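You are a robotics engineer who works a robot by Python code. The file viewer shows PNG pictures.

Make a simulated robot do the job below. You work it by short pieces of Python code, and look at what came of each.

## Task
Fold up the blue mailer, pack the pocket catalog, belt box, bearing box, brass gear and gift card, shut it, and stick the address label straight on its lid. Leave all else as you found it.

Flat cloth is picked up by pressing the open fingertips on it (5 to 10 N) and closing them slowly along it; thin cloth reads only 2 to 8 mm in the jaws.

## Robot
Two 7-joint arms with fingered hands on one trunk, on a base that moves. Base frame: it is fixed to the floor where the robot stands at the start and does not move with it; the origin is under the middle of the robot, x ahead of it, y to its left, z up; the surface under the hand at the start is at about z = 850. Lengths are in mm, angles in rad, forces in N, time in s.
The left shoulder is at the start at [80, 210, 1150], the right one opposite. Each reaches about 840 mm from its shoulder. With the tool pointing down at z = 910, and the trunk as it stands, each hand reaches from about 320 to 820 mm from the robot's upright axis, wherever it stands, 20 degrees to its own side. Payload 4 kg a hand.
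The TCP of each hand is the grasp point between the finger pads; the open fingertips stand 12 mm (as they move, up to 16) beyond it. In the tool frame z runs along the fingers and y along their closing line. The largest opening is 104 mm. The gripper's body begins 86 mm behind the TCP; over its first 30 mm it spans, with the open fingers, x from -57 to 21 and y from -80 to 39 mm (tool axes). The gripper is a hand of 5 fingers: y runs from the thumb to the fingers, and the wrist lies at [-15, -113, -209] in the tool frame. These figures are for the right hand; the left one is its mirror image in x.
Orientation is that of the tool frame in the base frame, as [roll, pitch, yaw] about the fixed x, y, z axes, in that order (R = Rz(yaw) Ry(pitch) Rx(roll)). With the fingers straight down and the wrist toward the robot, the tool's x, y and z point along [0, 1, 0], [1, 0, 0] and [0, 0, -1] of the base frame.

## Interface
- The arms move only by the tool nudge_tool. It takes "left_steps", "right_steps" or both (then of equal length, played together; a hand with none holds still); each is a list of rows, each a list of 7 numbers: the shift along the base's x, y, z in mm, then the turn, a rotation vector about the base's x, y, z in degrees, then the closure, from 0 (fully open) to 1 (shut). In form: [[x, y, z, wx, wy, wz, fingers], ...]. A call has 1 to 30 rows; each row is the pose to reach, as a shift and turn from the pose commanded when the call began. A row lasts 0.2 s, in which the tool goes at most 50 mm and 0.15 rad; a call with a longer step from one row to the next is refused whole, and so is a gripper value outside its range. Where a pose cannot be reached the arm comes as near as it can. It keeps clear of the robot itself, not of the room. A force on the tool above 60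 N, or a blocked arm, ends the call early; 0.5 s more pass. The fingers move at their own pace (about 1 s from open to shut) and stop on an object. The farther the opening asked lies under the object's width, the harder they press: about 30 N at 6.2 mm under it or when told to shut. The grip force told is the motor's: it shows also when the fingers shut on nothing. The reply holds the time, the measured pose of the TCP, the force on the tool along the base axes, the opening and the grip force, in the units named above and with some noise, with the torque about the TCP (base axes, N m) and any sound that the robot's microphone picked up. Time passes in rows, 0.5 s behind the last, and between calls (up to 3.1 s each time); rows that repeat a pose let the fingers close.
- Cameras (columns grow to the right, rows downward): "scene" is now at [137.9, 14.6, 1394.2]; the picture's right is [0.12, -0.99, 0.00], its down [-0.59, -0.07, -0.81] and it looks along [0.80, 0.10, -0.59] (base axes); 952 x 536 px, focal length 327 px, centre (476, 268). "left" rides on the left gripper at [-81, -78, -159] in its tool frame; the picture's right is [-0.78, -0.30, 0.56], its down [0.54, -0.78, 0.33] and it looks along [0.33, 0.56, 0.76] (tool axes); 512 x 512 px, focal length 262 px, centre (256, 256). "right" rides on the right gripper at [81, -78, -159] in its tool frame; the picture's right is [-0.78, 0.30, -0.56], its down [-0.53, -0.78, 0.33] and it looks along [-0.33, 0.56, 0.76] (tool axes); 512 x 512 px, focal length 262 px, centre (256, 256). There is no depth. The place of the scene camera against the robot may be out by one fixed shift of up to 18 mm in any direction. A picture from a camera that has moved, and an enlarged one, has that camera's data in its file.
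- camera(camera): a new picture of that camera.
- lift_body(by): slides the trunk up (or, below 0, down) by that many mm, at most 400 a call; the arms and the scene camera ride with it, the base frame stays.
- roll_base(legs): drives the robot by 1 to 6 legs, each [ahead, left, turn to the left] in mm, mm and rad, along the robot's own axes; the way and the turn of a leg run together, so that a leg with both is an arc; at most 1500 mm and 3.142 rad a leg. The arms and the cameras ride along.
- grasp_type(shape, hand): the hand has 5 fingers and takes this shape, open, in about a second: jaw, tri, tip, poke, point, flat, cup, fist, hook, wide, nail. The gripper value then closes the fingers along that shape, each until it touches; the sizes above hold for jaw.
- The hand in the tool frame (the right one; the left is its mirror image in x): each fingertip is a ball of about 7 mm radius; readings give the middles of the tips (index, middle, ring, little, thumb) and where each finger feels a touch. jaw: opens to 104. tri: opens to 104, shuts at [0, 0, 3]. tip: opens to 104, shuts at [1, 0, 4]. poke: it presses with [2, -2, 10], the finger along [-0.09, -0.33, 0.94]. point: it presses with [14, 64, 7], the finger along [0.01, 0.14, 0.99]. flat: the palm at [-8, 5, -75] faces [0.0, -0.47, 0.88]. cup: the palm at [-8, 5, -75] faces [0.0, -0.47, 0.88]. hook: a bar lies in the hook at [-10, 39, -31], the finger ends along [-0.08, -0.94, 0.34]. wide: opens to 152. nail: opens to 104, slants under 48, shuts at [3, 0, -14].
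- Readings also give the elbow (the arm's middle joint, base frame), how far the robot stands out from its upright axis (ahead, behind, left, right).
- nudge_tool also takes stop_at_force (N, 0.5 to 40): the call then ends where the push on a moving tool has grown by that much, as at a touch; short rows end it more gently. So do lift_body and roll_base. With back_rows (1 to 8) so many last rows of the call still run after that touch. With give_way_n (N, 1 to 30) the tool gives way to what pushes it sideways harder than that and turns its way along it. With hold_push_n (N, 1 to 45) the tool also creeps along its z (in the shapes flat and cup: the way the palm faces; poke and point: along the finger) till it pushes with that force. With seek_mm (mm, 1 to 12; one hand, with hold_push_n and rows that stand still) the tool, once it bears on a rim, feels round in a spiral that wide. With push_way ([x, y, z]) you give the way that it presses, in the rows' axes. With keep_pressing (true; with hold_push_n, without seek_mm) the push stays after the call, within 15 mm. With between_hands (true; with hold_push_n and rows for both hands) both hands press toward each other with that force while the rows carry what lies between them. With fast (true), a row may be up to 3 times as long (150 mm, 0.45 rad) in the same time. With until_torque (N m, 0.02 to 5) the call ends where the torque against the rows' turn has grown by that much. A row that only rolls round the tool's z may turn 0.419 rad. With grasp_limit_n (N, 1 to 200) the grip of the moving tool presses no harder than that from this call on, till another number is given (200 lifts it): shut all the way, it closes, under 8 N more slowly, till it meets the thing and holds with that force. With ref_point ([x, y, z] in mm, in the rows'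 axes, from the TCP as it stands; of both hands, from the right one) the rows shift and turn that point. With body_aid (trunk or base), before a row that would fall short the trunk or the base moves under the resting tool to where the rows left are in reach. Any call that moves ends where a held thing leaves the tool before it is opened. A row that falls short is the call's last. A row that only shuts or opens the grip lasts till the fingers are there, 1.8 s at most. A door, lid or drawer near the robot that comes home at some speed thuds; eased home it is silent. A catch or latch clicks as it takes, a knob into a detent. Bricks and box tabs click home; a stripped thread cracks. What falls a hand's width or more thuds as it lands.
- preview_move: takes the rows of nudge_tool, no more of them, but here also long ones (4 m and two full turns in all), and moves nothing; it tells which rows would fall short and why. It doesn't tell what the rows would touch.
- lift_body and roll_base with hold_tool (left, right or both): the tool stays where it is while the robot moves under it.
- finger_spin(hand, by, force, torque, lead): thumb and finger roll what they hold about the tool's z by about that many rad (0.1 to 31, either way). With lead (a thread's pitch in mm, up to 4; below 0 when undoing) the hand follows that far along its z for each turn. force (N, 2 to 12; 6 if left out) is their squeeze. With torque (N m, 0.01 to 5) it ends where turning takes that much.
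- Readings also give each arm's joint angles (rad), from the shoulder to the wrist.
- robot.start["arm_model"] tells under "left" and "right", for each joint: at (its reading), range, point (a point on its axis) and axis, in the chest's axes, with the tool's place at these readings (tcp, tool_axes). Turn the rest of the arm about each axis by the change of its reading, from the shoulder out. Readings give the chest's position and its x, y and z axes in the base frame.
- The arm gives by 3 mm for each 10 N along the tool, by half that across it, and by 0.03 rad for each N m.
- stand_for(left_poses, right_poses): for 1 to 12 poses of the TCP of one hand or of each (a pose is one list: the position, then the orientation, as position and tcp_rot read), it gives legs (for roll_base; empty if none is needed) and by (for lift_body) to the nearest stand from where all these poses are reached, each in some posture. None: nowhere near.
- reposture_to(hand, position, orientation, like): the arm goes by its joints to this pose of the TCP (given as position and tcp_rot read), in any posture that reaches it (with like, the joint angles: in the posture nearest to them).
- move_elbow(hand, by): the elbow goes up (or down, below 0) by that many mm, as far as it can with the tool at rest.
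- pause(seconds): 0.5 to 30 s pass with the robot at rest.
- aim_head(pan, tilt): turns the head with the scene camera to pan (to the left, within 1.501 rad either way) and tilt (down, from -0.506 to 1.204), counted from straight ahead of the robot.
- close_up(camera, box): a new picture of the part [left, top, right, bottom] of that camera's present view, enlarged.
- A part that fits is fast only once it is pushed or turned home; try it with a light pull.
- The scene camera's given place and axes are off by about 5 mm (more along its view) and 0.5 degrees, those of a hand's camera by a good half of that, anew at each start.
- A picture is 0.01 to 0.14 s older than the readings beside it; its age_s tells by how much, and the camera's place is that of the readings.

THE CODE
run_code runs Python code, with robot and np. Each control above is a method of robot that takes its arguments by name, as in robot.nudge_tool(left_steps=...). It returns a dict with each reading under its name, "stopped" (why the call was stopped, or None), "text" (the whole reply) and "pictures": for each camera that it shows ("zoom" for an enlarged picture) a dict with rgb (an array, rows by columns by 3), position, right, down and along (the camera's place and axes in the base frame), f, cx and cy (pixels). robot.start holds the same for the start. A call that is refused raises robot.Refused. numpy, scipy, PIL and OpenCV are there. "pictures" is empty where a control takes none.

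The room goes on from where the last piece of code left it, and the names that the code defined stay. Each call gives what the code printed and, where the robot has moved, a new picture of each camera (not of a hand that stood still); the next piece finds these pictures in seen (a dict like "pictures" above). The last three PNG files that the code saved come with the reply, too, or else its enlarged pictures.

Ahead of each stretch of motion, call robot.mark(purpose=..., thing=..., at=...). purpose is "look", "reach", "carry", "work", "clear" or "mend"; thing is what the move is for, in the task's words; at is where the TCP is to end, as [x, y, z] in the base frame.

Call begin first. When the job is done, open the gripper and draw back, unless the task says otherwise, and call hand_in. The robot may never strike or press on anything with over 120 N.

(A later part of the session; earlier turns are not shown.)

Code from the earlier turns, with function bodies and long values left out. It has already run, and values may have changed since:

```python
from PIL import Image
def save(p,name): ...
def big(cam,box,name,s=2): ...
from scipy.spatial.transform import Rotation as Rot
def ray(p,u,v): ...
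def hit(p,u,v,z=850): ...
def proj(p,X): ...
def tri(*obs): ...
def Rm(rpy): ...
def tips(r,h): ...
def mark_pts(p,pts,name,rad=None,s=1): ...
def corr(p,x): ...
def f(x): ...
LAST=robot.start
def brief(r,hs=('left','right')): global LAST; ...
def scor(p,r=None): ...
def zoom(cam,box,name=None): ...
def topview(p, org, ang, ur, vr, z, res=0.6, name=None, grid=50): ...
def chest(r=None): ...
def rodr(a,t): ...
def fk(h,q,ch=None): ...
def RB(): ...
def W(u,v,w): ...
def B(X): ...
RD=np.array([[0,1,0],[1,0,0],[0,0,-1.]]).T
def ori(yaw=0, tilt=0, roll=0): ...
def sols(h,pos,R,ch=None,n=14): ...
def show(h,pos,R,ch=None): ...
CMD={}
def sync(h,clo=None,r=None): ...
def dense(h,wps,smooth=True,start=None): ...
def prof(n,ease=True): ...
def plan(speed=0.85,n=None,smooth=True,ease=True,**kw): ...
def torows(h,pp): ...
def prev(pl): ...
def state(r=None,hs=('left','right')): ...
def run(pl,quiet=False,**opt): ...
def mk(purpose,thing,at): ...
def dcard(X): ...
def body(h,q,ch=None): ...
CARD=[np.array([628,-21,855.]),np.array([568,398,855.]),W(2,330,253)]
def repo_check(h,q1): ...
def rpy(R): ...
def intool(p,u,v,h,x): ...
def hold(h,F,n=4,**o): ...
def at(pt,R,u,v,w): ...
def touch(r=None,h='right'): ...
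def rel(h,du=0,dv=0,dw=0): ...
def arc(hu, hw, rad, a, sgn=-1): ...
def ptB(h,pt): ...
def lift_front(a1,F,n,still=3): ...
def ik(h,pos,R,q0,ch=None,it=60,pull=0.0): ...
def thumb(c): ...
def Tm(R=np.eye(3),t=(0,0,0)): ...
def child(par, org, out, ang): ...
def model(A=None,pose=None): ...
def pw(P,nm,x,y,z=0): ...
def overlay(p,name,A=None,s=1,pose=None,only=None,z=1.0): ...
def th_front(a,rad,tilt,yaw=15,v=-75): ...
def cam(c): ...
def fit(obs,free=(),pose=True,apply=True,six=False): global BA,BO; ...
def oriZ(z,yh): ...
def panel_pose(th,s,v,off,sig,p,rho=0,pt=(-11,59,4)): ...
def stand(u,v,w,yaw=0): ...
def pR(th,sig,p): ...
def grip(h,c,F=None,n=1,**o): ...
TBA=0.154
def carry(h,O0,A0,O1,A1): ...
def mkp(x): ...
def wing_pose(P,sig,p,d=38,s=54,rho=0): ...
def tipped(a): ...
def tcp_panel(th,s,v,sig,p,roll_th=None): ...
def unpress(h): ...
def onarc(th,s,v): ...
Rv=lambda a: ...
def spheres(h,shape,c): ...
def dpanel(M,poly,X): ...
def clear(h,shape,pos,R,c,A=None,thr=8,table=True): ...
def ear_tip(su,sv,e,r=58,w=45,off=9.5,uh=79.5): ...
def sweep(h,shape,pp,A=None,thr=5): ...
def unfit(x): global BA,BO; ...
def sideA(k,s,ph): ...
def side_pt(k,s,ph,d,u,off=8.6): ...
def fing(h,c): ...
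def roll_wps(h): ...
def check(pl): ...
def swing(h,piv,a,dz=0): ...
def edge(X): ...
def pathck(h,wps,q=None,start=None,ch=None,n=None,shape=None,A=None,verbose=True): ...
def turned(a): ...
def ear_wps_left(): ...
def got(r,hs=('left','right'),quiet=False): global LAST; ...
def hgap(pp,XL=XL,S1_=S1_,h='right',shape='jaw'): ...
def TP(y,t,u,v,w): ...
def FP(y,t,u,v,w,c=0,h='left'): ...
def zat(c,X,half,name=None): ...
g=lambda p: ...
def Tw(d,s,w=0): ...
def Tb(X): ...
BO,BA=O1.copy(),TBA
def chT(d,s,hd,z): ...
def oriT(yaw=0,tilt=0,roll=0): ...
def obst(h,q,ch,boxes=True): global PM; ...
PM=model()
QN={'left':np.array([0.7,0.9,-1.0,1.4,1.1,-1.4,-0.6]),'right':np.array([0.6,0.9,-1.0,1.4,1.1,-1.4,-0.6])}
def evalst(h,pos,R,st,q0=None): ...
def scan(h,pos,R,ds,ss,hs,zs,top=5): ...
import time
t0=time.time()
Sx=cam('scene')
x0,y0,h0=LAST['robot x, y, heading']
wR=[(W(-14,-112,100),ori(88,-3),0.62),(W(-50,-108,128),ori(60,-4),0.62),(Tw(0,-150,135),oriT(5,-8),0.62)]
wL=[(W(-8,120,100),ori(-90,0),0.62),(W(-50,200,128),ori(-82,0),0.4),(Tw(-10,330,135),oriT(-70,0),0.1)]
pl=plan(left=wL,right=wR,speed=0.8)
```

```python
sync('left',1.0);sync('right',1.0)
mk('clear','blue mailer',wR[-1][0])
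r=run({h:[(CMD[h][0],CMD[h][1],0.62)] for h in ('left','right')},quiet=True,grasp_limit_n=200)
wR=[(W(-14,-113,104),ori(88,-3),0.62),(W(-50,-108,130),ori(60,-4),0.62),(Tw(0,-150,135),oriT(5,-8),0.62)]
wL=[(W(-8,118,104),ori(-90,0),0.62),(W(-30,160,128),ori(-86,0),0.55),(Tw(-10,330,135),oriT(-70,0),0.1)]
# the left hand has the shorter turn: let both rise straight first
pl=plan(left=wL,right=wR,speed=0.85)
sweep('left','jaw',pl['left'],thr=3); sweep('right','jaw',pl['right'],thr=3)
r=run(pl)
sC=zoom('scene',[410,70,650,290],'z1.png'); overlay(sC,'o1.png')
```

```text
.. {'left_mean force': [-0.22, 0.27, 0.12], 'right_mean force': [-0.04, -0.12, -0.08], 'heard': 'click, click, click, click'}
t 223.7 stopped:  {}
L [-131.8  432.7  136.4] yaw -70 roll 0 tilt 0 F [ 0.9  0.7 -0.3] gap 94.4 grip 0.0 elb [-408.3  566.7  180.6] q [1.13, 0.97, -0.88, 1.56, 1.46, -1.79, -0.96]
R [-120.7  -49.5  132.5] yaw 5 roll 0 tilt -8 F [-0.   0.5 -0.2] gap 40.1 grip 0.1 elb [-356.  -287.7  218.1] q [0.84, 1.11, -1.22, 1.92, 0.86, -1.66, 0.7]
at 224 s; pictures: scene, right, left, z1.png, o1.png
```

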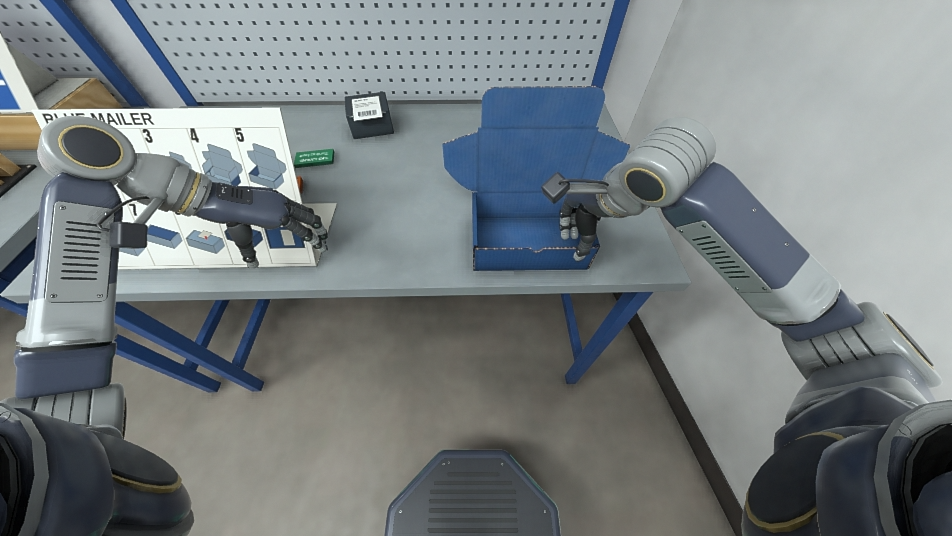

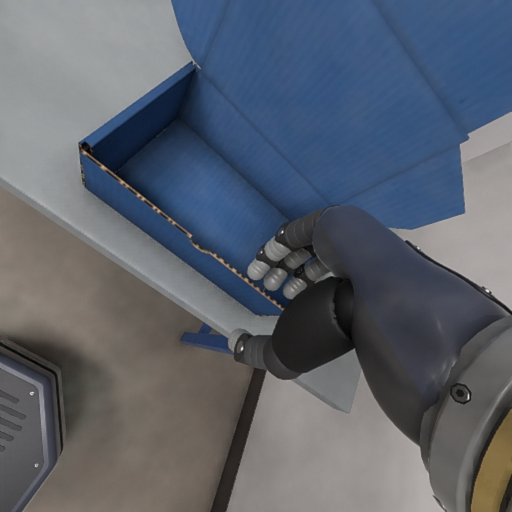

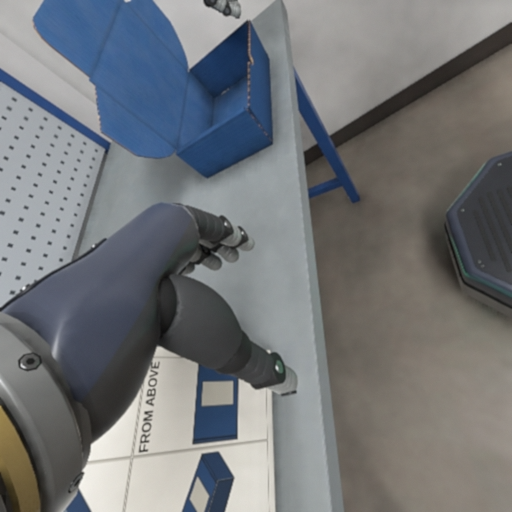

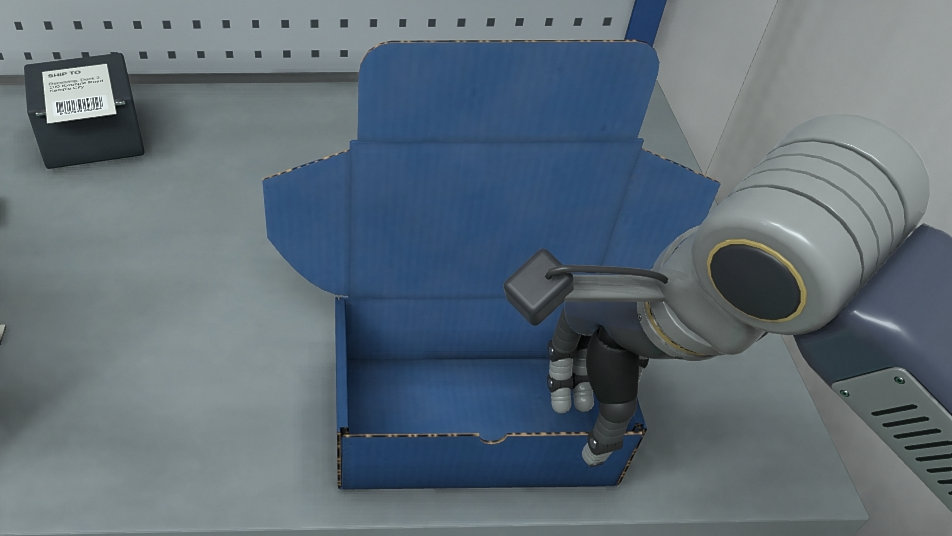

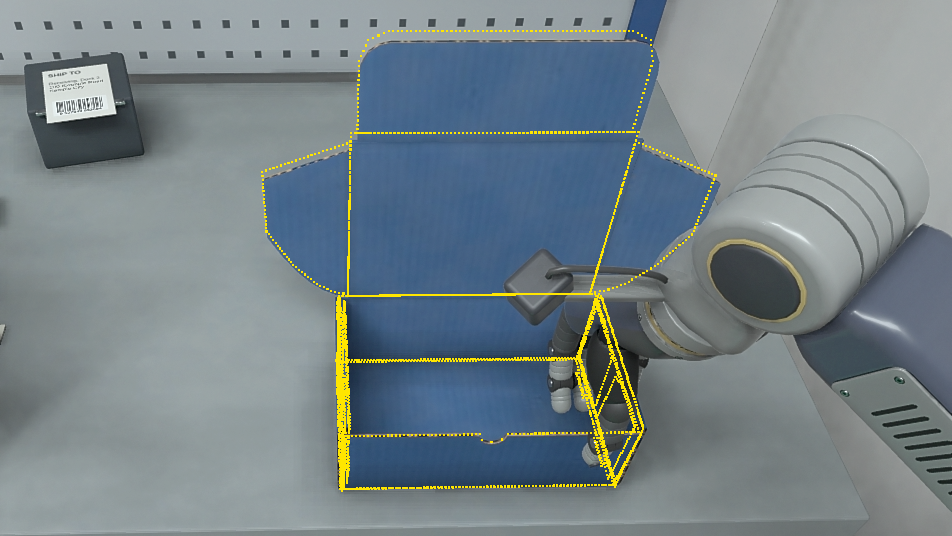

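```python
obs=[(sC,'F',77.5,-11,480,435),(sC,'F',77.5,11,507,435),(sC,'F',77.5,-118,341,436),(sC,'F',77.5,118,643,432),(sC,'F',0,-118,342,488),(sC,'F',0,118,616,485),(sC,'lid',150,110,351,140),(sC,'lid',150,-110,643,139),(sC,'lid',0,110,348,297)]
x=fit(obs,free=('F','K','lid'))
BOX_far=(BO.copy(),BA)
def leg_to(d,s,hd):
    x0,y0,h0=LAST['robot x, y, heading']; P=Tw(d,s); th=TBA+np.radians(hd)-h0
    D=Rot.from_euler('z',-h0).apply([P[0]-x0,P[1]-y0,0])[:2]
    V_=np.eye(2) if abs(th)<1e-4 else np.array([[np.sin(th),-(1-np.cos(th))],[1-np.cos(th),np.sin(th)]])/th
    a,l=np.linalg.solve(V_,D); return [float(round(a,1)),float(round(l,1)),float(round(th,4))]
def resync():
    for h in ('left','right'): sync(h)
def where():
    x0,y0,h0=LAST['robot x, y, heading']; print('robot',Tb([x0,y0,850])[:2],round(np.degrees(h0-TBA),1),'chest z',LAST['chest position'][2],LAST['trunk travel left (down, up)'],'head',LAST['head pan, tilt'])
    for h in ('left','right'):
        R=Rot.from_euler('z',-TBA).as_matrix()@Rm(LAST[h+'_tcp_rot'])@RD.T; y,p_,ro=Rot.from_matrix(R).as_euler('ZXY',degrees=True)
        print(' ',h,Tb(LAST[h+'_position']),'yaw %.0f roll %.0f tilt %.0f'%(y,p_,-ro),'elb',Tb(LAST[h+'_elbow']),'F',np.round(Rot.from_euler('z',-TBA).apply(LAST[h+'_wrist_force']),1),'gap',LAST[h+'_finger_gap'],'grip',LAST[h+'_grip_force'],np.round(LAST[h+'_joint angles'],2).tolist())
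mk('reach','gift card and pocket catalog',Tw(305,480,385))
r=got(robot.lift_body(by=250),quiet=True)
lg=leg_to(-165,655,2); print(lg)
r=got(robot.roll_base(legs=[lg]),quiet=True); resync(); where()
```

```text
pose [ 0.  -0.1 -0.2  0.   0.  -0. ] {'F': 86.6, 'K': 87.6, 'lid': 1.5} res [0.3 0.7 2.1 0.9 0.7 2.6 0.5 0.5 0.3]
[308.0, 615.8, 0.0629]
robot [-166.5  664.2] 2.3 chest z 1459.0 [-834.0, 6.0] head [0.002, 0.949]
  left [267.5 986.9 388.1] yaw -66 roll 0 tilt 0 elb [ -17.9 1104.2  428. ] F [ 0.9 -0.5  0.4] gap 94.4 grip 0.0 [1.14, 0.97, -0.89, 1.57, 1.46, -1.79, -0.95]
  right [312.9 506.1 383.9] yaw 9 roll 0 tilt -8 elb [ 92.9 251.2 469.9] F [0.1 0.3 0.5] gap 40.1 grip 0.0 [0.84, 1.11, -1.23, 1.92, 0.86, -1.65, 0.71]
at 231 s; pictures: scene, right, left
```

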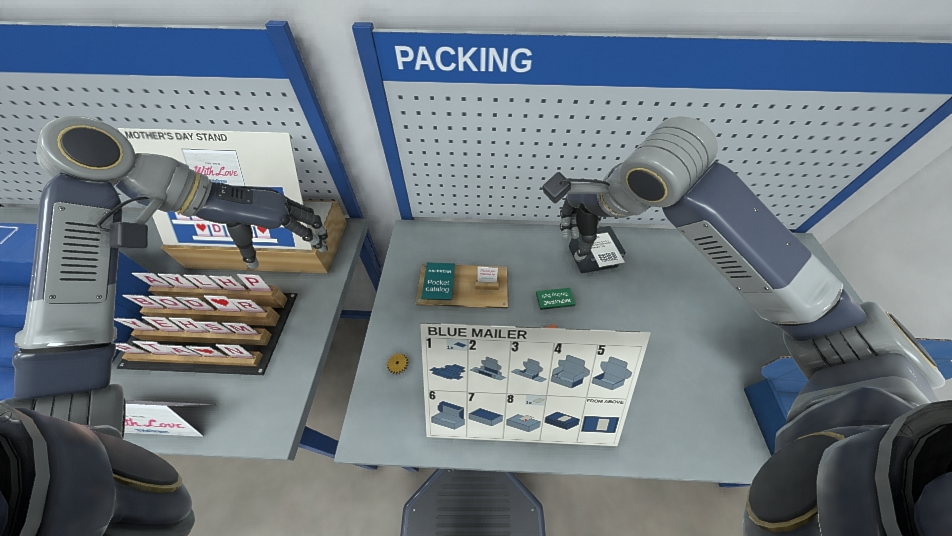

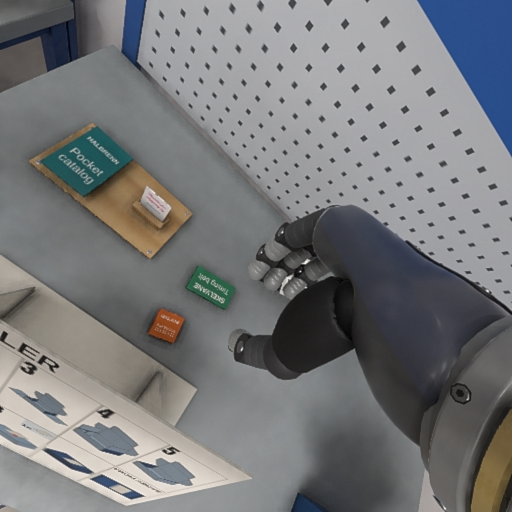

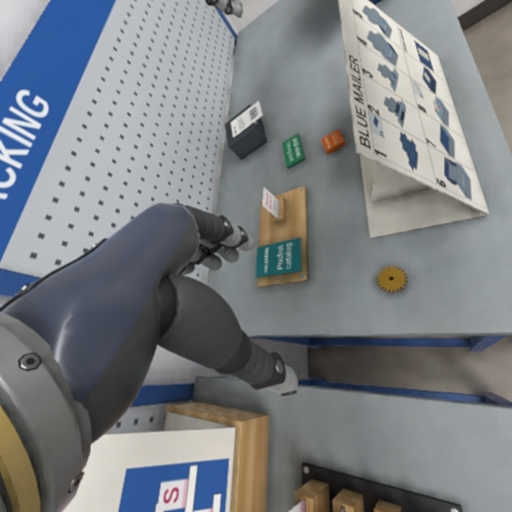

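```python
P1={}
P1['Sb']=zoom('scene',[405,250,525,318],'a.png')
P1['Rb']=zoom('right',[20,100,200,280])
P1['Lb']=zoom('left',[225,175,345,295])
P1['Sall']=cam('scene');P1['Rall']=cam('right');P1['Lall']=cam('left')
def side(ps,name,s=1.5):
    im=Image.fromarray(np.hstack([p['rgb'] for p in ps])); im.resize((int(im.width*s),int(im.height*s)),Image.LANCZOS).save(name)
side([P1['Rb'],P1['Lb']],'b.png',s=1.5)
```

```text
at 231 s; pictures: a.png, b.png
```

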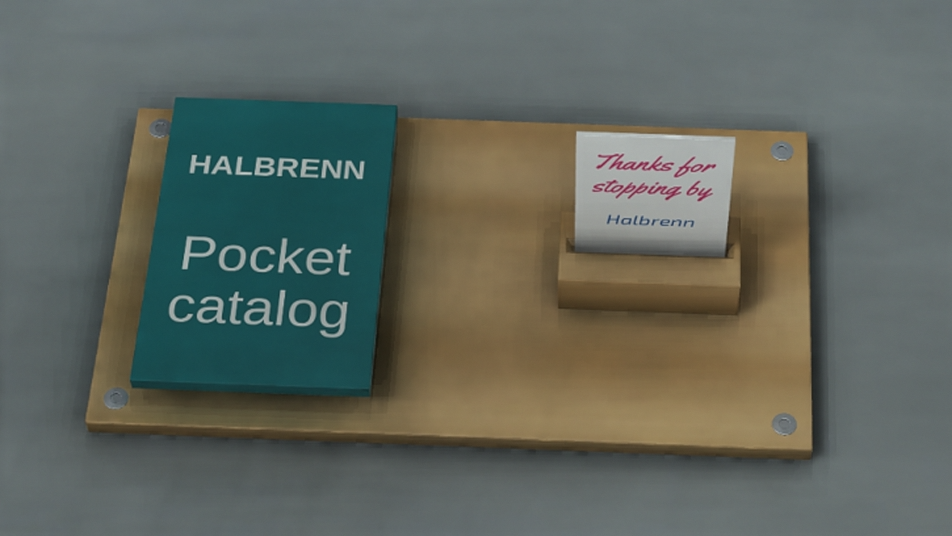

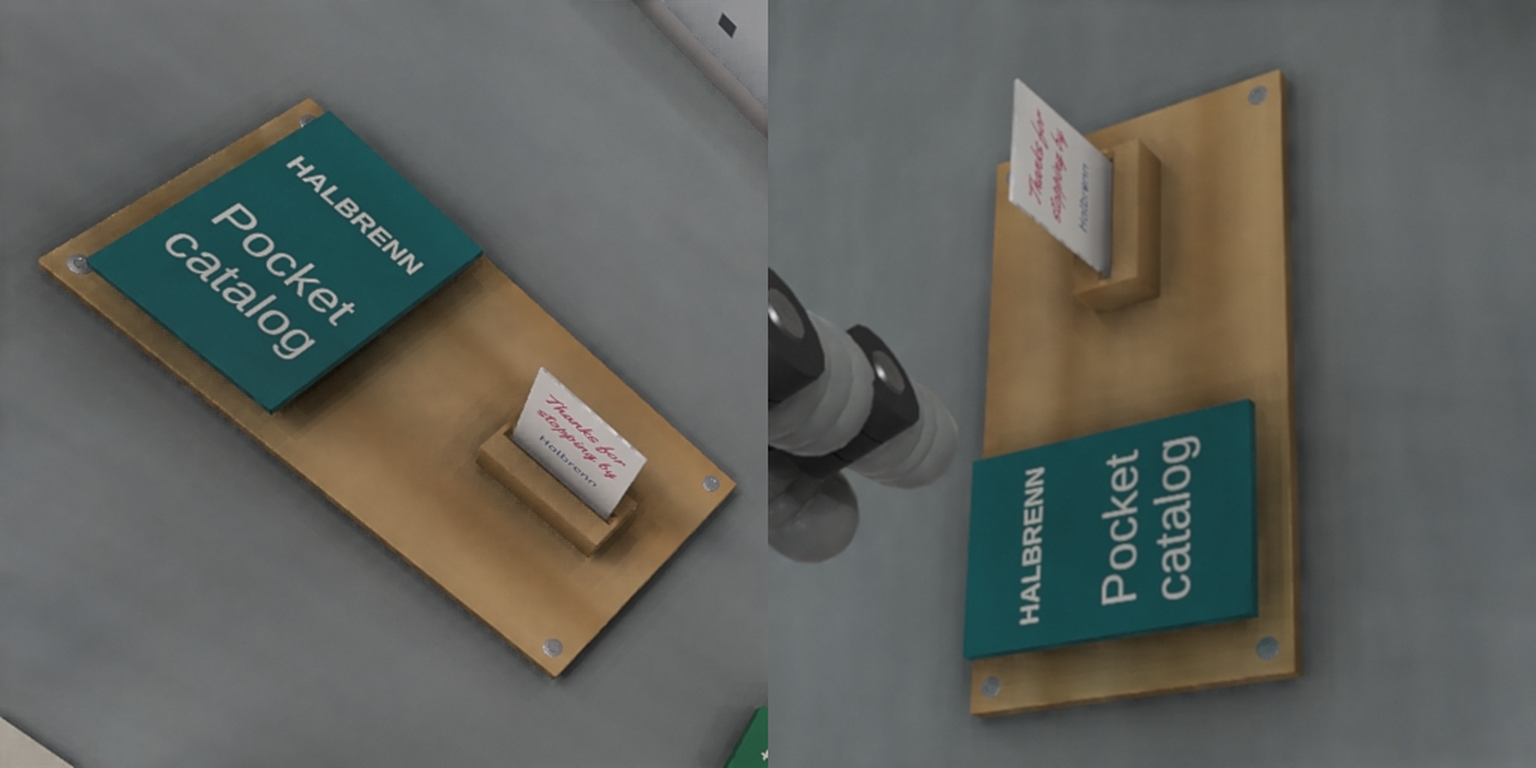

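```python
Sb,Rb,Lb=P1['Sb'],P1['Rb'],P1['Lb']
def t3(nm,s=None,r=None,l=None,S=None,R_=None,L_=None,sc=1.5):
    o=[]
    if s: o.append((S or Sb,)+s)
    if r: o.append((R_ or Rb,r[0]/sc,r[1]/sc))
    if l: o.append((L_ or Lb,(l[0]-512*sc)/sc,l[1]/sc))
    X,res=tri(*o); ex=''
    if s and r and l: X2,r2=tri(*o[1:]); ex=(Tb(X2),np.round(r2,1))
    print(nm,Tb(X),np.round(res,1),ex); return X
cat=[t3('cat BL',(175,97),(329,111),(964,654)),t3('cat BR',(398,105),(483,252),(975,461)),t3('cat FR',(371,389),(270,410),(1251,400)),t3('cat FL',(132,380),(88,258),(1256,611))]
t3('cat FL bot',(133,388),None,(1256,617))
gc=[t3('gc TL',(577,131),(541,367),(1009,200)),t3('gc TR',(736,136),(646,458),(1016,78))]
t3('gc BL',(575,252),(513,432),(1103,272));t3('gc BR',(725,257),(609,517),(1111,162))
t3('stand FL top',(558,281),(479,447),(1140,283));t3('stand FR top',(741,287),(592,549),(1138,138))
t3('screw FL',(116,398),(78,264),(1266,648));t3('screw FR',(784,424),(552,647),(1257,95));t3('screw BR',(781,151),(711,484))
P1['Sg']=zoom('scene',[375,350,425,378],'a.png');P1['Lg']=zoom('left',[370,257,414,301]);P1['Rbb']=zoom('right',[140,250,250,360]);P1['Lbb']=zoom('left',[275,110,350,185])
side([P1['Rbb'],P1['Lbb']],'b.png'); side([P1['Lg']],'c.png',1)
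```

```text
cat BL [525.3 827.9  29.5] [2.1 1.1 1. ] (array([524.6, 828.4,  28.8]), array([0.1, 0.1]))
cat BR [525.6 743.7  28. ] [2.9 1.6 1.4] (array([524.6, 744.4,  27. ]), array([0.2, 0.2]))
cat FR [401.9 744.6  27.4] [3.2 1.5 1.8] (array([400.9, 745.8,  26.6]), array([0.1, 0.1]))
cat FL [402.3 828.4  27.7] [2.5 1.  2.1] (array([401.5, 829.5,  27.1]), array([1., 1.]))
cat FL bot [405.5 828.1  18.4] [1. 1.] 
gc TL [467.5 674.6  96.1] [2.3 1.5 1. ] (array([466.7, 675.2,  95.3]), array([0.3, 0.3]))
gc TR [466.5 620.1  97.6] [2.5 0.9 1.7] (array([465.6, 620.6,  96.8]), array([0.5, 0.5]))
gc BL [462.9 674.5  31.2] [1.4 1.1 0.4] (array([462.5, 675.4,  31.9]), array([0.1, 0.1]))
gc BR [463.4 619.4  28. ] [2.  0.6 1.7] (array([462.7, 619.9,  27.3]), array([0.7, 0.7]))
stand FL top [449.8 680.5  26.8] [3.3 1.6 1.8] (array([448.7, 681.4,  25.7]), array([0.1, 0.1]))
stand FR top [446.8 614.5  31.9] [3.3 2.8 1.3] (array([445.7, 615.3,  30.7]), array([1.3, 1.3]))
screw FL [404.3 836.8  11.3] [2.6 1.8 1.3] (array([403.5, 837.9,  10.9]), array([0.7, 0.7]))
screw FR [402.8 597.8  12.6] [2.8 1.3 1.6] (array([401.9, 598.5,  11.5]), array([0., 0.]))
screw BR [511.1 597.2  31.6] [0.7 0.7]
at 231 s; pictures: a.png, b.png, c.png
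```

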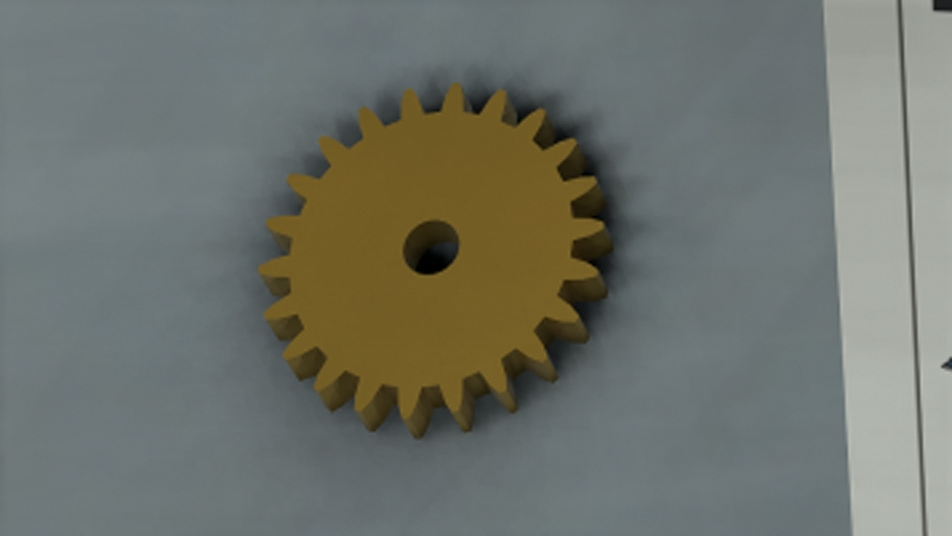

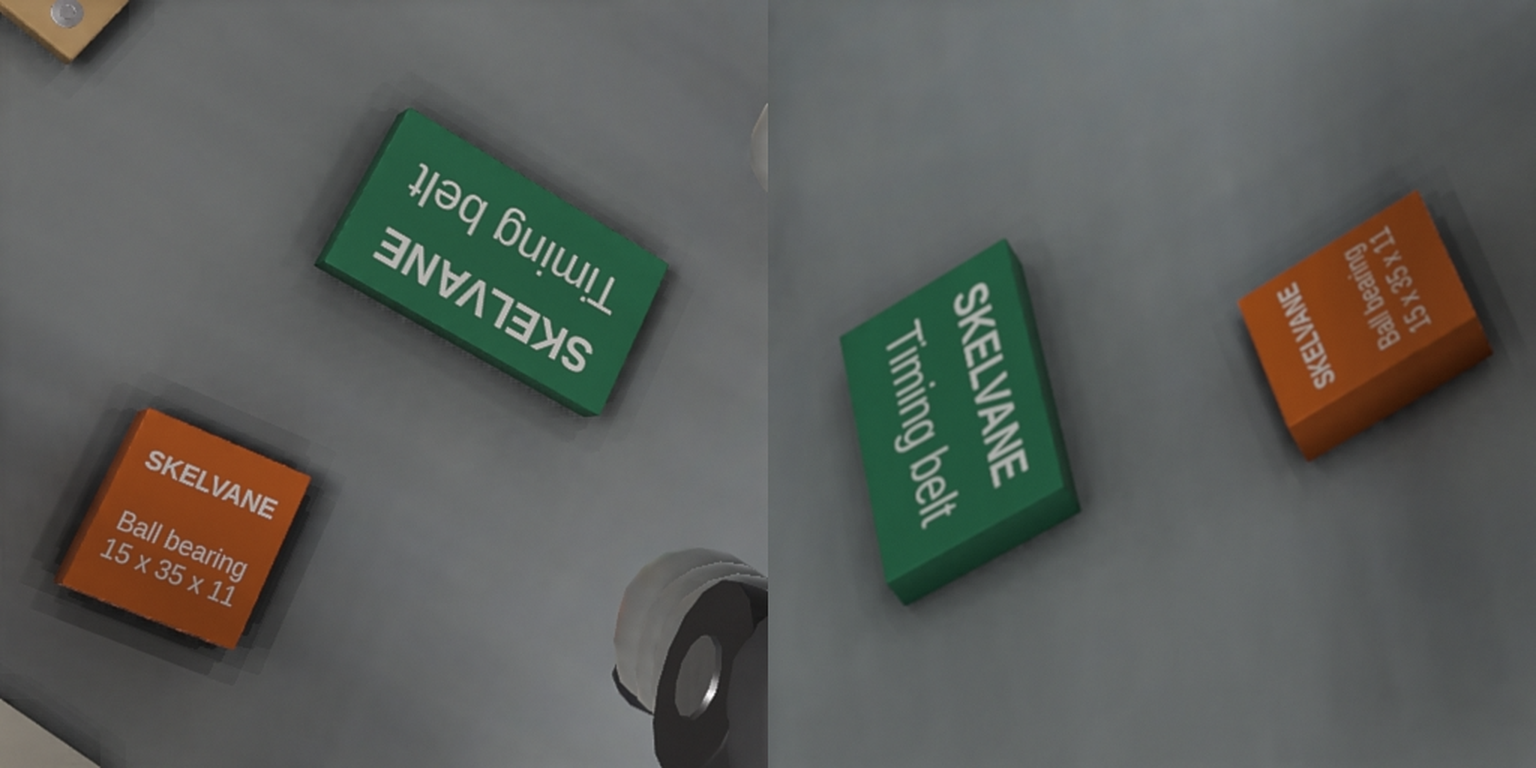

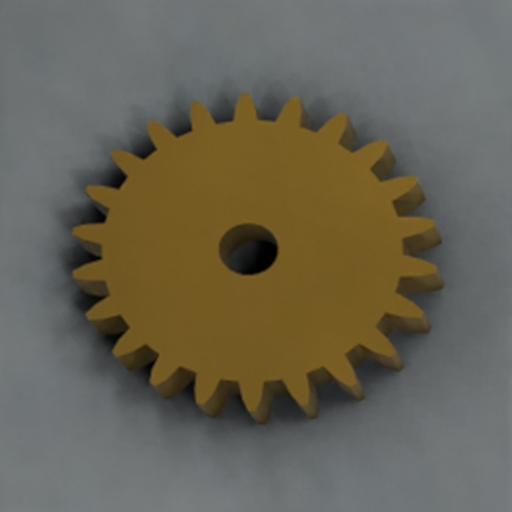

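```python
k=dict(R_=P1['Rbb'],L_=P1['Lbb'])
belt=[t3('belt BL',None,(410,108),(886,584),**k),t3('belt BR',None,(669,264),(839,338),**k),t3('belt FR',None,(600,414),(1005,238),**k),t3('belt FL',None,(326,262),(1062,485),**k)]
t3('belt FLbot',None,(315,265),(1079,511),**k)
bear=[t3('bear BL',None,(149,408),(1290,428),**k),t3('bear BR',None,(310,476),(1238,301),**k),t3('bear FR',None,(234,647),(1417,191),**k),t3('bear FL',None,(67,585),(1476,319),**k)]
t3('bear FLbot',None,(56,582),(1491,353),**k)
X,res=tri((P1['Sg'],431,247),(P1['Lg'],248,249)); gear=X; print('gear',Tb(X),res, 'dia',np.linalg.norm(hit(P1['Lg'],72,233,X[2])-hit(P1['Lg'],432,229,X[2])), Tb(hit(P1['Lg'],248,249,860)),Tb(hit(P1['Sg'],431,247,860)))
for nm,c in (('belt',belt),('bear',bear),('cat',cat)):
    c=np.array(c);T=Tb(c); e1=(T[0]+T[1]-T[2]-T[3])/2; e2=(T[0]+T[3]-T[1]-T[2])/2
    print(nm,T.mean(0),'depth',np.linalg.norm(e1),np.degrees(np.arctan2(e1[1],e1[0])),'width',np.linalg.norm(e2),np.degrees(np.arctan2(e2[1],e2[0]))-90)
a_,b_,c_=CARD
mark_pts(P1['Lall'],[a_,b_,c_,b_+c_-a_],'a.png',s=2); mark_pts(P1['Rall'],[a_,b_,c_,b_+c_-a_],'b.png',s=2); mark_pts(P1['Sall'],[a_,b_,c_,b_+c_-a_],'c.png',s=1)
```

```text
belt BL [445.1 505.   13.8] [0.1 0.1] 
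belt BR [460.6 407.4  14.6] [0.4 0.4] 
belt FR [407.  398.8  14.8] [0.8 0.8] 
belt FL [391.4 496.1  14.4] [0.2 0.2] 
belt FLbot [391.5 496.4   3.4] [0.3 0.3] 
bear BL [328.3 509.8  16.5] [0.6 0.6] 
bear BR [339.3 462.3  17.7] [0.7 0.7] 
bear FR [291.4 450.7  16.9] [0.8 0.8] 
bear FL [280.6 497.   14.3] [0.5 0.5] 
bear FLbot [280.4 498.1   2.6] [0.4 0.4] 
gear [224.9 866.4   8.5] [2.2 2.2] dia 53.170121098511345 [222.7 867.8  10. ] [226.4 865.3  10. ]
belt [426.  451.8  14.4] depth 54.360325606088885 9.263048411677161 width 98.6846745954001 9.066197765767441
bear [309.9 479.9  16.4] depth 49.35514157613168 14.31793136312799 width 48.18744649802477 13.083806912142904
cat [463.8 786.1  28.2] depth 123.35782301905304 -0.3251448327833607 width 84.00483617030623 -0.034104626634672286
at 231 s; pictures: a.png, b.png, c.png
```

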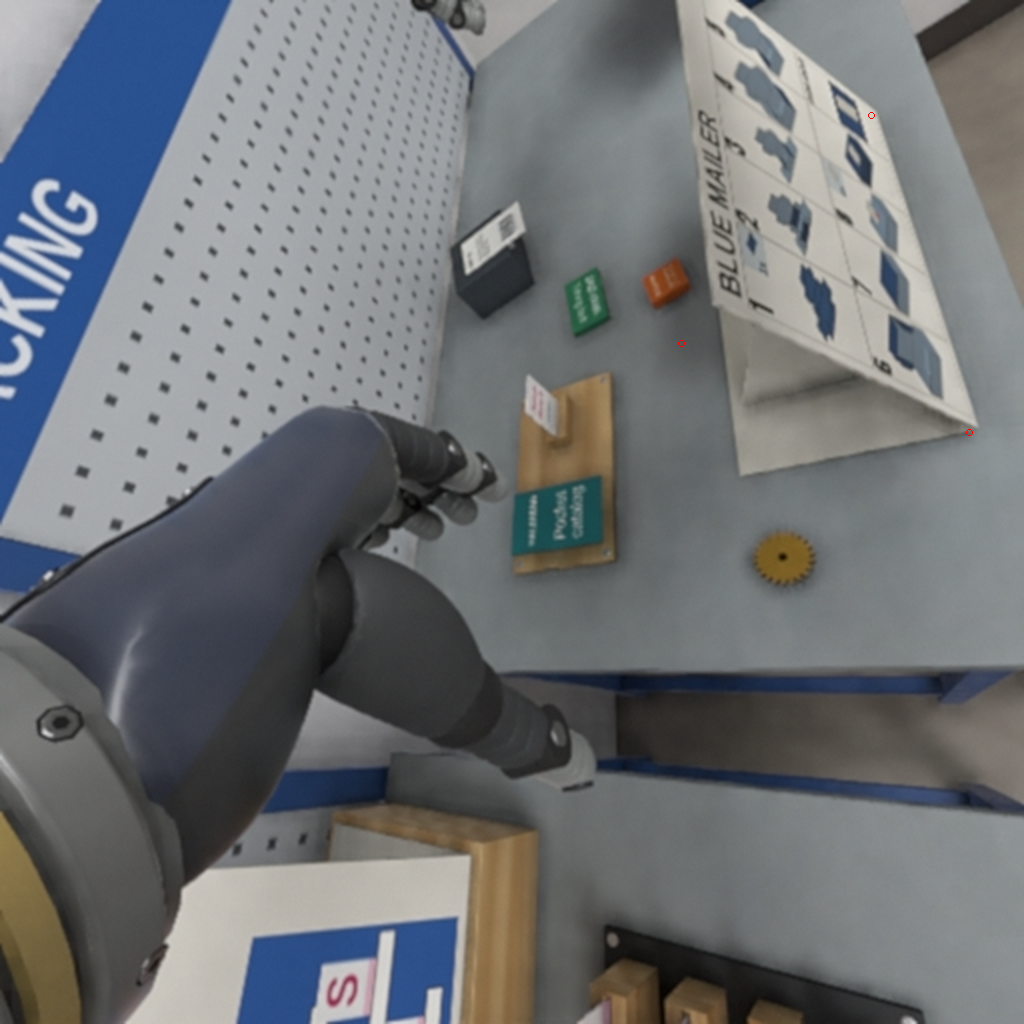

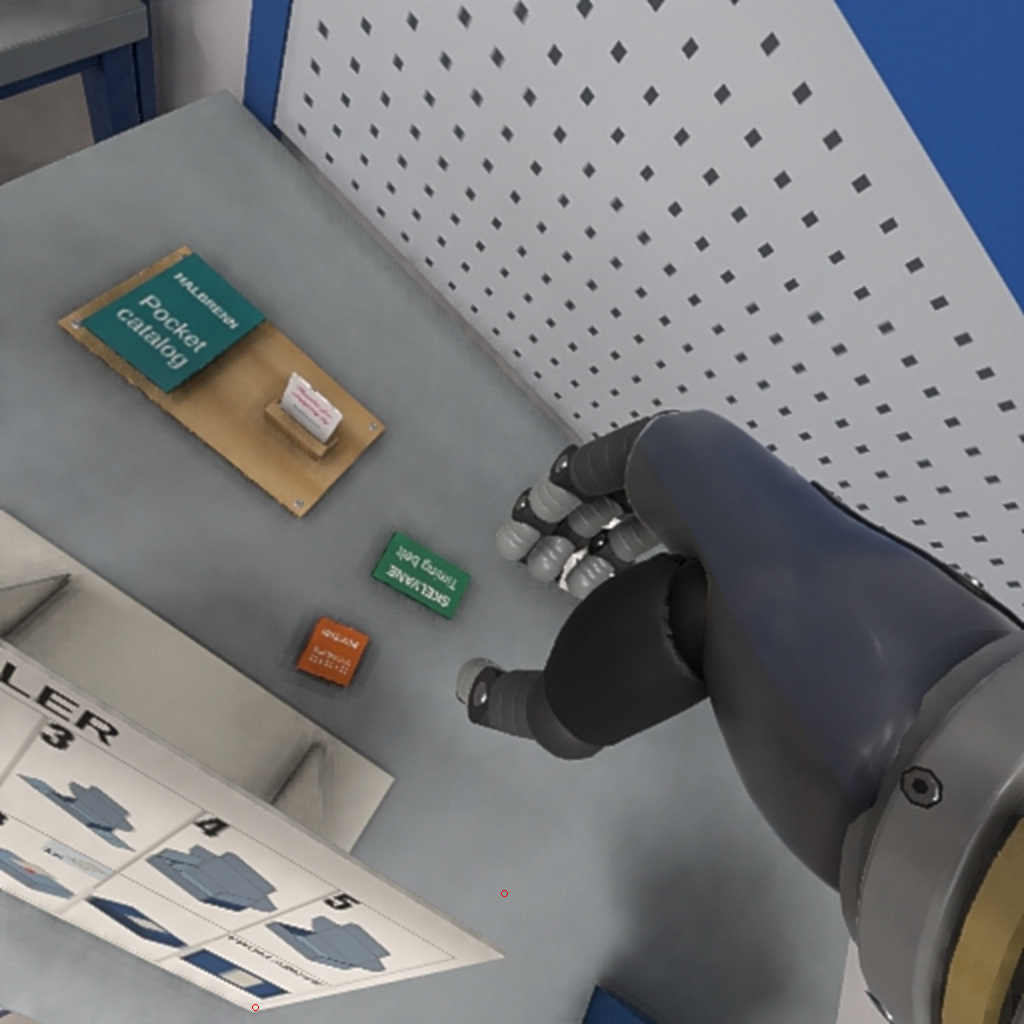

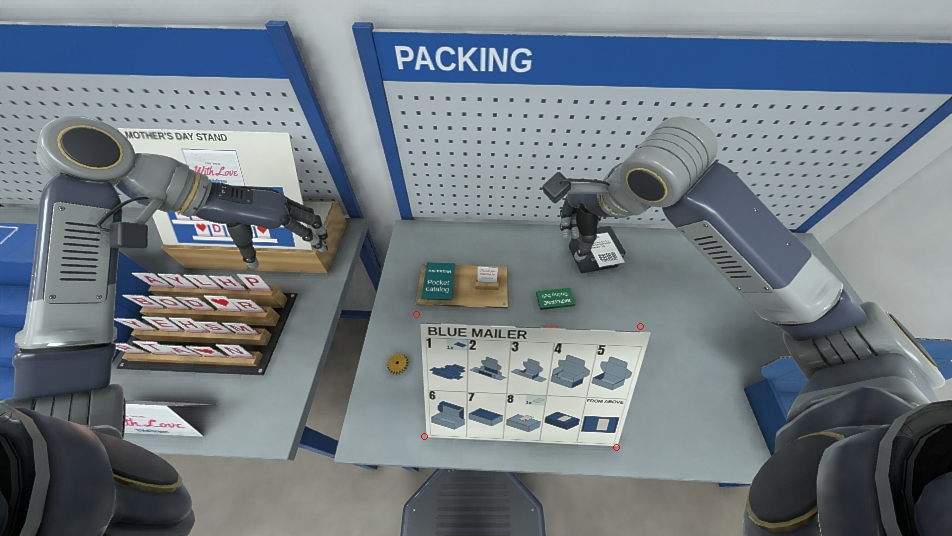

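```python
TL,r1=tri((P1['Sall'],421,324),(P1['Lall'],717/2,306/2));TR,r2=tri((P1['Sall'],650,332),(P1['Rall'],503/2,957/2))
BL,r3=tri((P1['Sall'],427,437),(P1['Lall'],977/2,428/2));BR,r4=tri((P1['Sall'],618,446),(P1['Rall'],262/2,1009/2))
print(Tb(TL),r1,Tb(TR),r2,Tb(BL),r3,Tb(BR),r4,[Tb(c) for c in CARD])
CARD=[Tw(59,349,2),Tw(59,774,2),Tw(Tb(TL)[0]/2+Tb(TR)[0]/2+2,349,max(Tb(TL)[2],Tb(TR)[2])+2)]
print([Tb(c) for c in CARD])
def pathT(h,wps,q=None,start=None,ch=None,n=None,pull=0.1,v=True):
    ev,s=dense(h,wps,start=start); pp=ev(np.linspace(0,1,n or int(s*1.5)+3)); ch=ch or chest()
    q=np.array(LAST[h+'_joint angles']) if q is None else q; worst=np.array([1e9]*4);em=0;hc=1e9
    for p,R,c in pp:
        q,e,mg,P=ik(h,p,R,q,ch,it=25,pull=pull); worst=np.minimum(worst,obst(h,q,ch)+(mg,));em=max(em,e)
        n_,S_=spheres(h,'jaw',c);X=p+S_[:,:3]@R.T; hc=min(hc,(dcard(X)-S_[:,3]).min())
    if v: print(h,'card %.0f table %.0f box %.0f margin %.2f'%tuple(worst),'hand-card %.0f err %.1f'%(hc,em),'q',np.round(q,2).tolist(),'elb',Tb(P[3]))
    return q,pp
PM=model()
for tl in (0,-8,-15):
    R=oriT(0,tl); pathT('right',[(Tw(440,620,260),oriT(0,tl),0.65),(Tw(466,647,150),R,0.7),(Tw(465,647,78),R,0.7)])
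```

```text
[210.7 772.2 263. ] [1.4 1.4] [208.7 359.3 274.1] [1.1 1.1] [ 61.4 771.9   5.4] [2.9 2.9] [ 62.4 350.8  11. ] [1. 1.] [array([ 59.3, 353.1,   5. ]), array([ 64.3, 776.4,   5. ]), array([231.1, 361. , 253. ])]
[array([ 59., 349.,   2.]), array([ 59., 774.,   2.]), array([211.7, 349. , 276.1])]
right card 18 table 131 box 266 margin 0.43 hand-card 86 err 0.0 q [-0.1, 0.76, -0.84, 0.56, 0.05, -0.7, 0.9] elb [118.8 467.5 382.6]
right card 46 table 132 box 266 margin 0.34 hand-card 117 err 0.0 q [-0.16, 0.88, -0.87, 0.38, 0.34, -0.74, 0.73] elb [143.5 483.8 408.6]
right card 74 table 131 box 266 margin 0.02 hand-card 123 err 1.4 q [-0.29, 1.03, -0.82, 0.05, 0.59, -0.71, 0.5] elb [162.6 521.  442.6]
at 231 s; pictures: none, as the robot has not moved
```

```python
R=oriT(0,-7)
wps=[(Tw(425,610,270),oriT(2,-8),0.65),(Tw(468,648,165),R,0.68),(Tw(467,649,125),R,0.68)]
pl=plan(right=wps,speed=0.8); pv=robot.preview_move(right_steps=torows('right',pl['right']+[(Tw(465.5,649,80),R,0.7)])); print(pv['text'][:300])
mk('reach','gift card',Tw(465.5,649,80))
r=run(pl,quiet=True); where()
print('clear',obst('right',np.array(LAST['right_joint angles']),chest()))
zg=zat('right',Tw(466,648,85),70,'a.png'); zl=zat('left',Tw(466,648,100),35,'b.png')
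print([np.round(proj(zg,X)) for X in gc]); mark_pts(zg,gc,'a.png',s=2)
```

```text
every row is in reach
right fingertips at the last pose, as now bent (base frame): [[1008.0, 346.0, 922.0], [1012.0, 330.0, 922.0], [1015.0, 313.0, 926.0], [1020.0, 299.0, 938.0], [956.0, 332.0, 930.0]]
  !! right off by [ 2.1  4.  -2.9]
robot [-166.5  664.3] 2.3 chest z 1456.9 [-834.0, 6.0] head [0.002, 0.949]
  left [269.6 990.  384.8] yaw -66 roll 0 tilt 0 elb [ -18.4 1103.2  424.9] F [-0.6  0.3  0.9] gap 94.4 grip 0.0 [1.14, 0.97, -0.89, 1.57, 1.46, -1.79, -0.95]
  right [469.1 653.  122.1] yaw -0 roll 0 tilt -7 elb [162.4 444.8 433.7] F [-0.8  0.4  0.1] gap 34.7 grip 0.1 [0.01, 0.96, -1.29, 0.63, 0.57, -0.86, 0.89]
clear (np.float64(73.17289477680958), np.float64(175.4), np.float64(371.8990209112861))
[array([184., 191.]), array([380., 308.])]
at 234 s; pictures: scene, right, left, b.png, a.png
```

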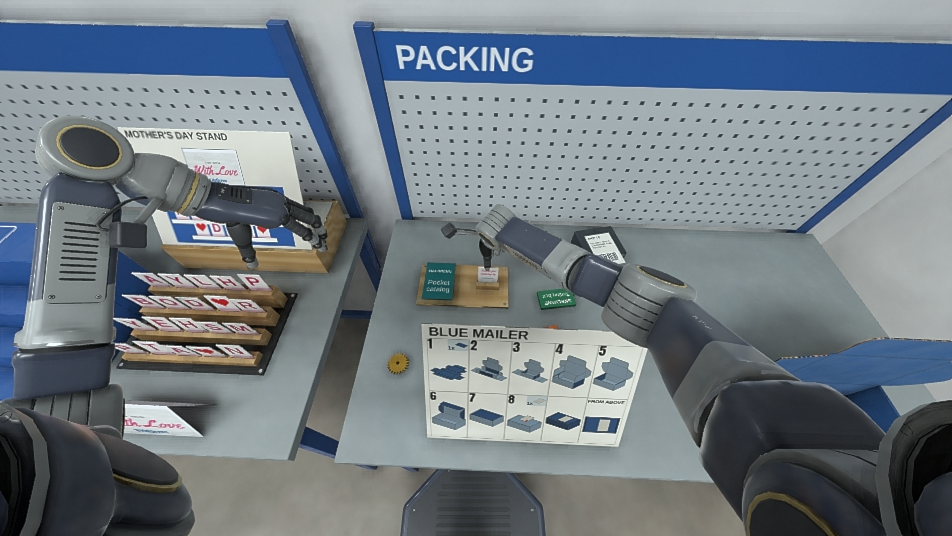

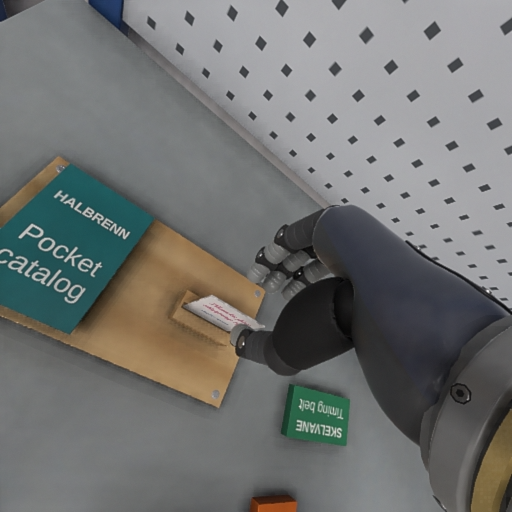

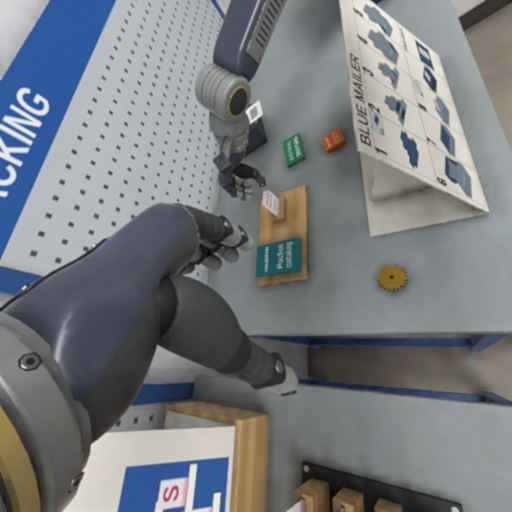

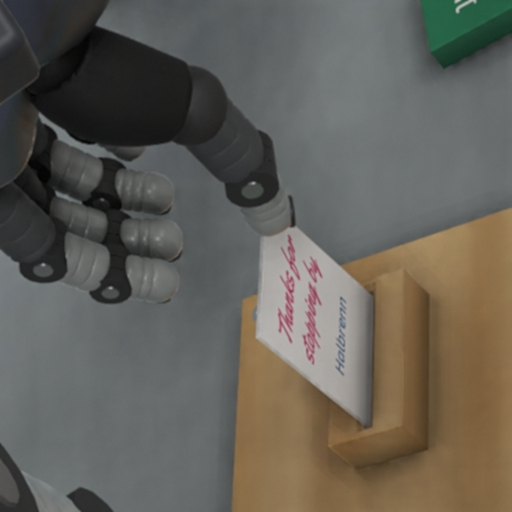

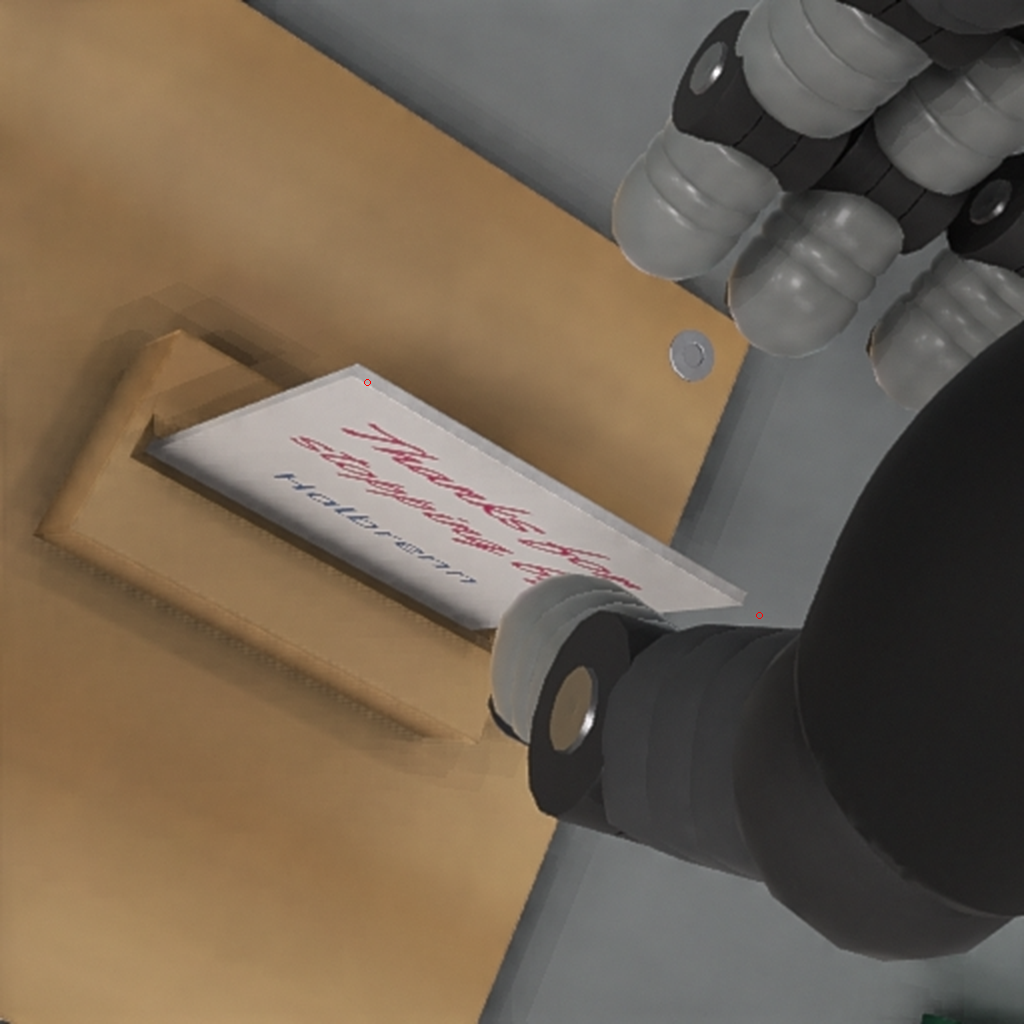

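```python
X1,_=tri((zg,357/2,368/2),(zl,257,340)); X2,_=tri((zg,745/2,598/2),(Sb,736,136)); print(Tb(X1),Tb(X2))
sync('right')
tg=Tw(466,650,82)
r=run(plan(right=[(tg,R,0.72)],n=3),quiet=True)
r=grip('right',1.0,14,quiet=True); where(); print(LAST['right_fingertips'],[None if t is None else Tb(W(*t)).tolist() for t in (touch(LAST,'right') or [])])
if not r['stopped']:
    mk('carry','gift card',Tw(380,560,330))
    r=run(plan(right=[(Tw(469,650,130),R,1.0)],n=4),quiet=True); where()
    zl=zat('left',Tw(466,648,100),35,'b.png')
```

```text
[468.7 675.6  94. ] [469.5 619.8  95.2]
  .. {'left_mean force': [-0.1, -0.21, 0.04], 'right_mean force': [-0.06, -0.1, 0.26]}
robot [-166.5  664.3] 2.3 chest z 1456.9 [-834.0, 6.0] head [0.002, 0.949]
  left [269.5 990.  384.9] yaw -66 roll 0 tilt 0 elb [ -18.4 1103.2  424.9] F [0.1 0.1 0.6] gap 94.4 grip 0.0 [1.14, 0.97, -0.89, 1.57, 1.46, -1.79, -0.95]
  right [465.2 648.6  83.4] yaw 0 roll -0 tilt -7 elb [157.5 457.7 424.1] F [ 0.6  0.6 -0.4] gap 0.0 grip 13.7 [-0.05, 0.92, -1.28, 0.5, 0.56, -0.74, 0.89]
[[5.7, 6.0, 4.1], [-10.8, 7.0, 3.9], [-28.6, 4.5, 1.6], [-41.5, 4.2, -11.5], [0.1, -5.1, 4.2]] [[465.7, 654.2, 78.9], [465.3, 637.5, 78.7], [464.7, 620.7, 82.3], None, [464.7, 647.6, 80.8]]
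robot [-166.5  664.3] 2.3 chest z 1458.4 [-834.0, 6.0] head [0.002, 0.949]
  left [269.7 990.2 384.7] yaw -66 roll 0 tilt 0 elb [ -16.2 1104.5  429.8] F [-0.2 -0.5  0.9] gap 94.4 grip 0.0 [1.14, 0.97, -0.89, 1.57, 1.46, -1.79, -0.95]
  right [468.3 649.  132.2] yaw 0 roll -0 tilt -7 elb [167.7 434.2 435.9] F [-0.2 -0.2  0.2] gap 0.0 grip 13.9 [0.06, 0.96, -1.31, 0.7, 0.56, -0.89, 0.9]
at 238 s; pictures: scene, right, b.png
```

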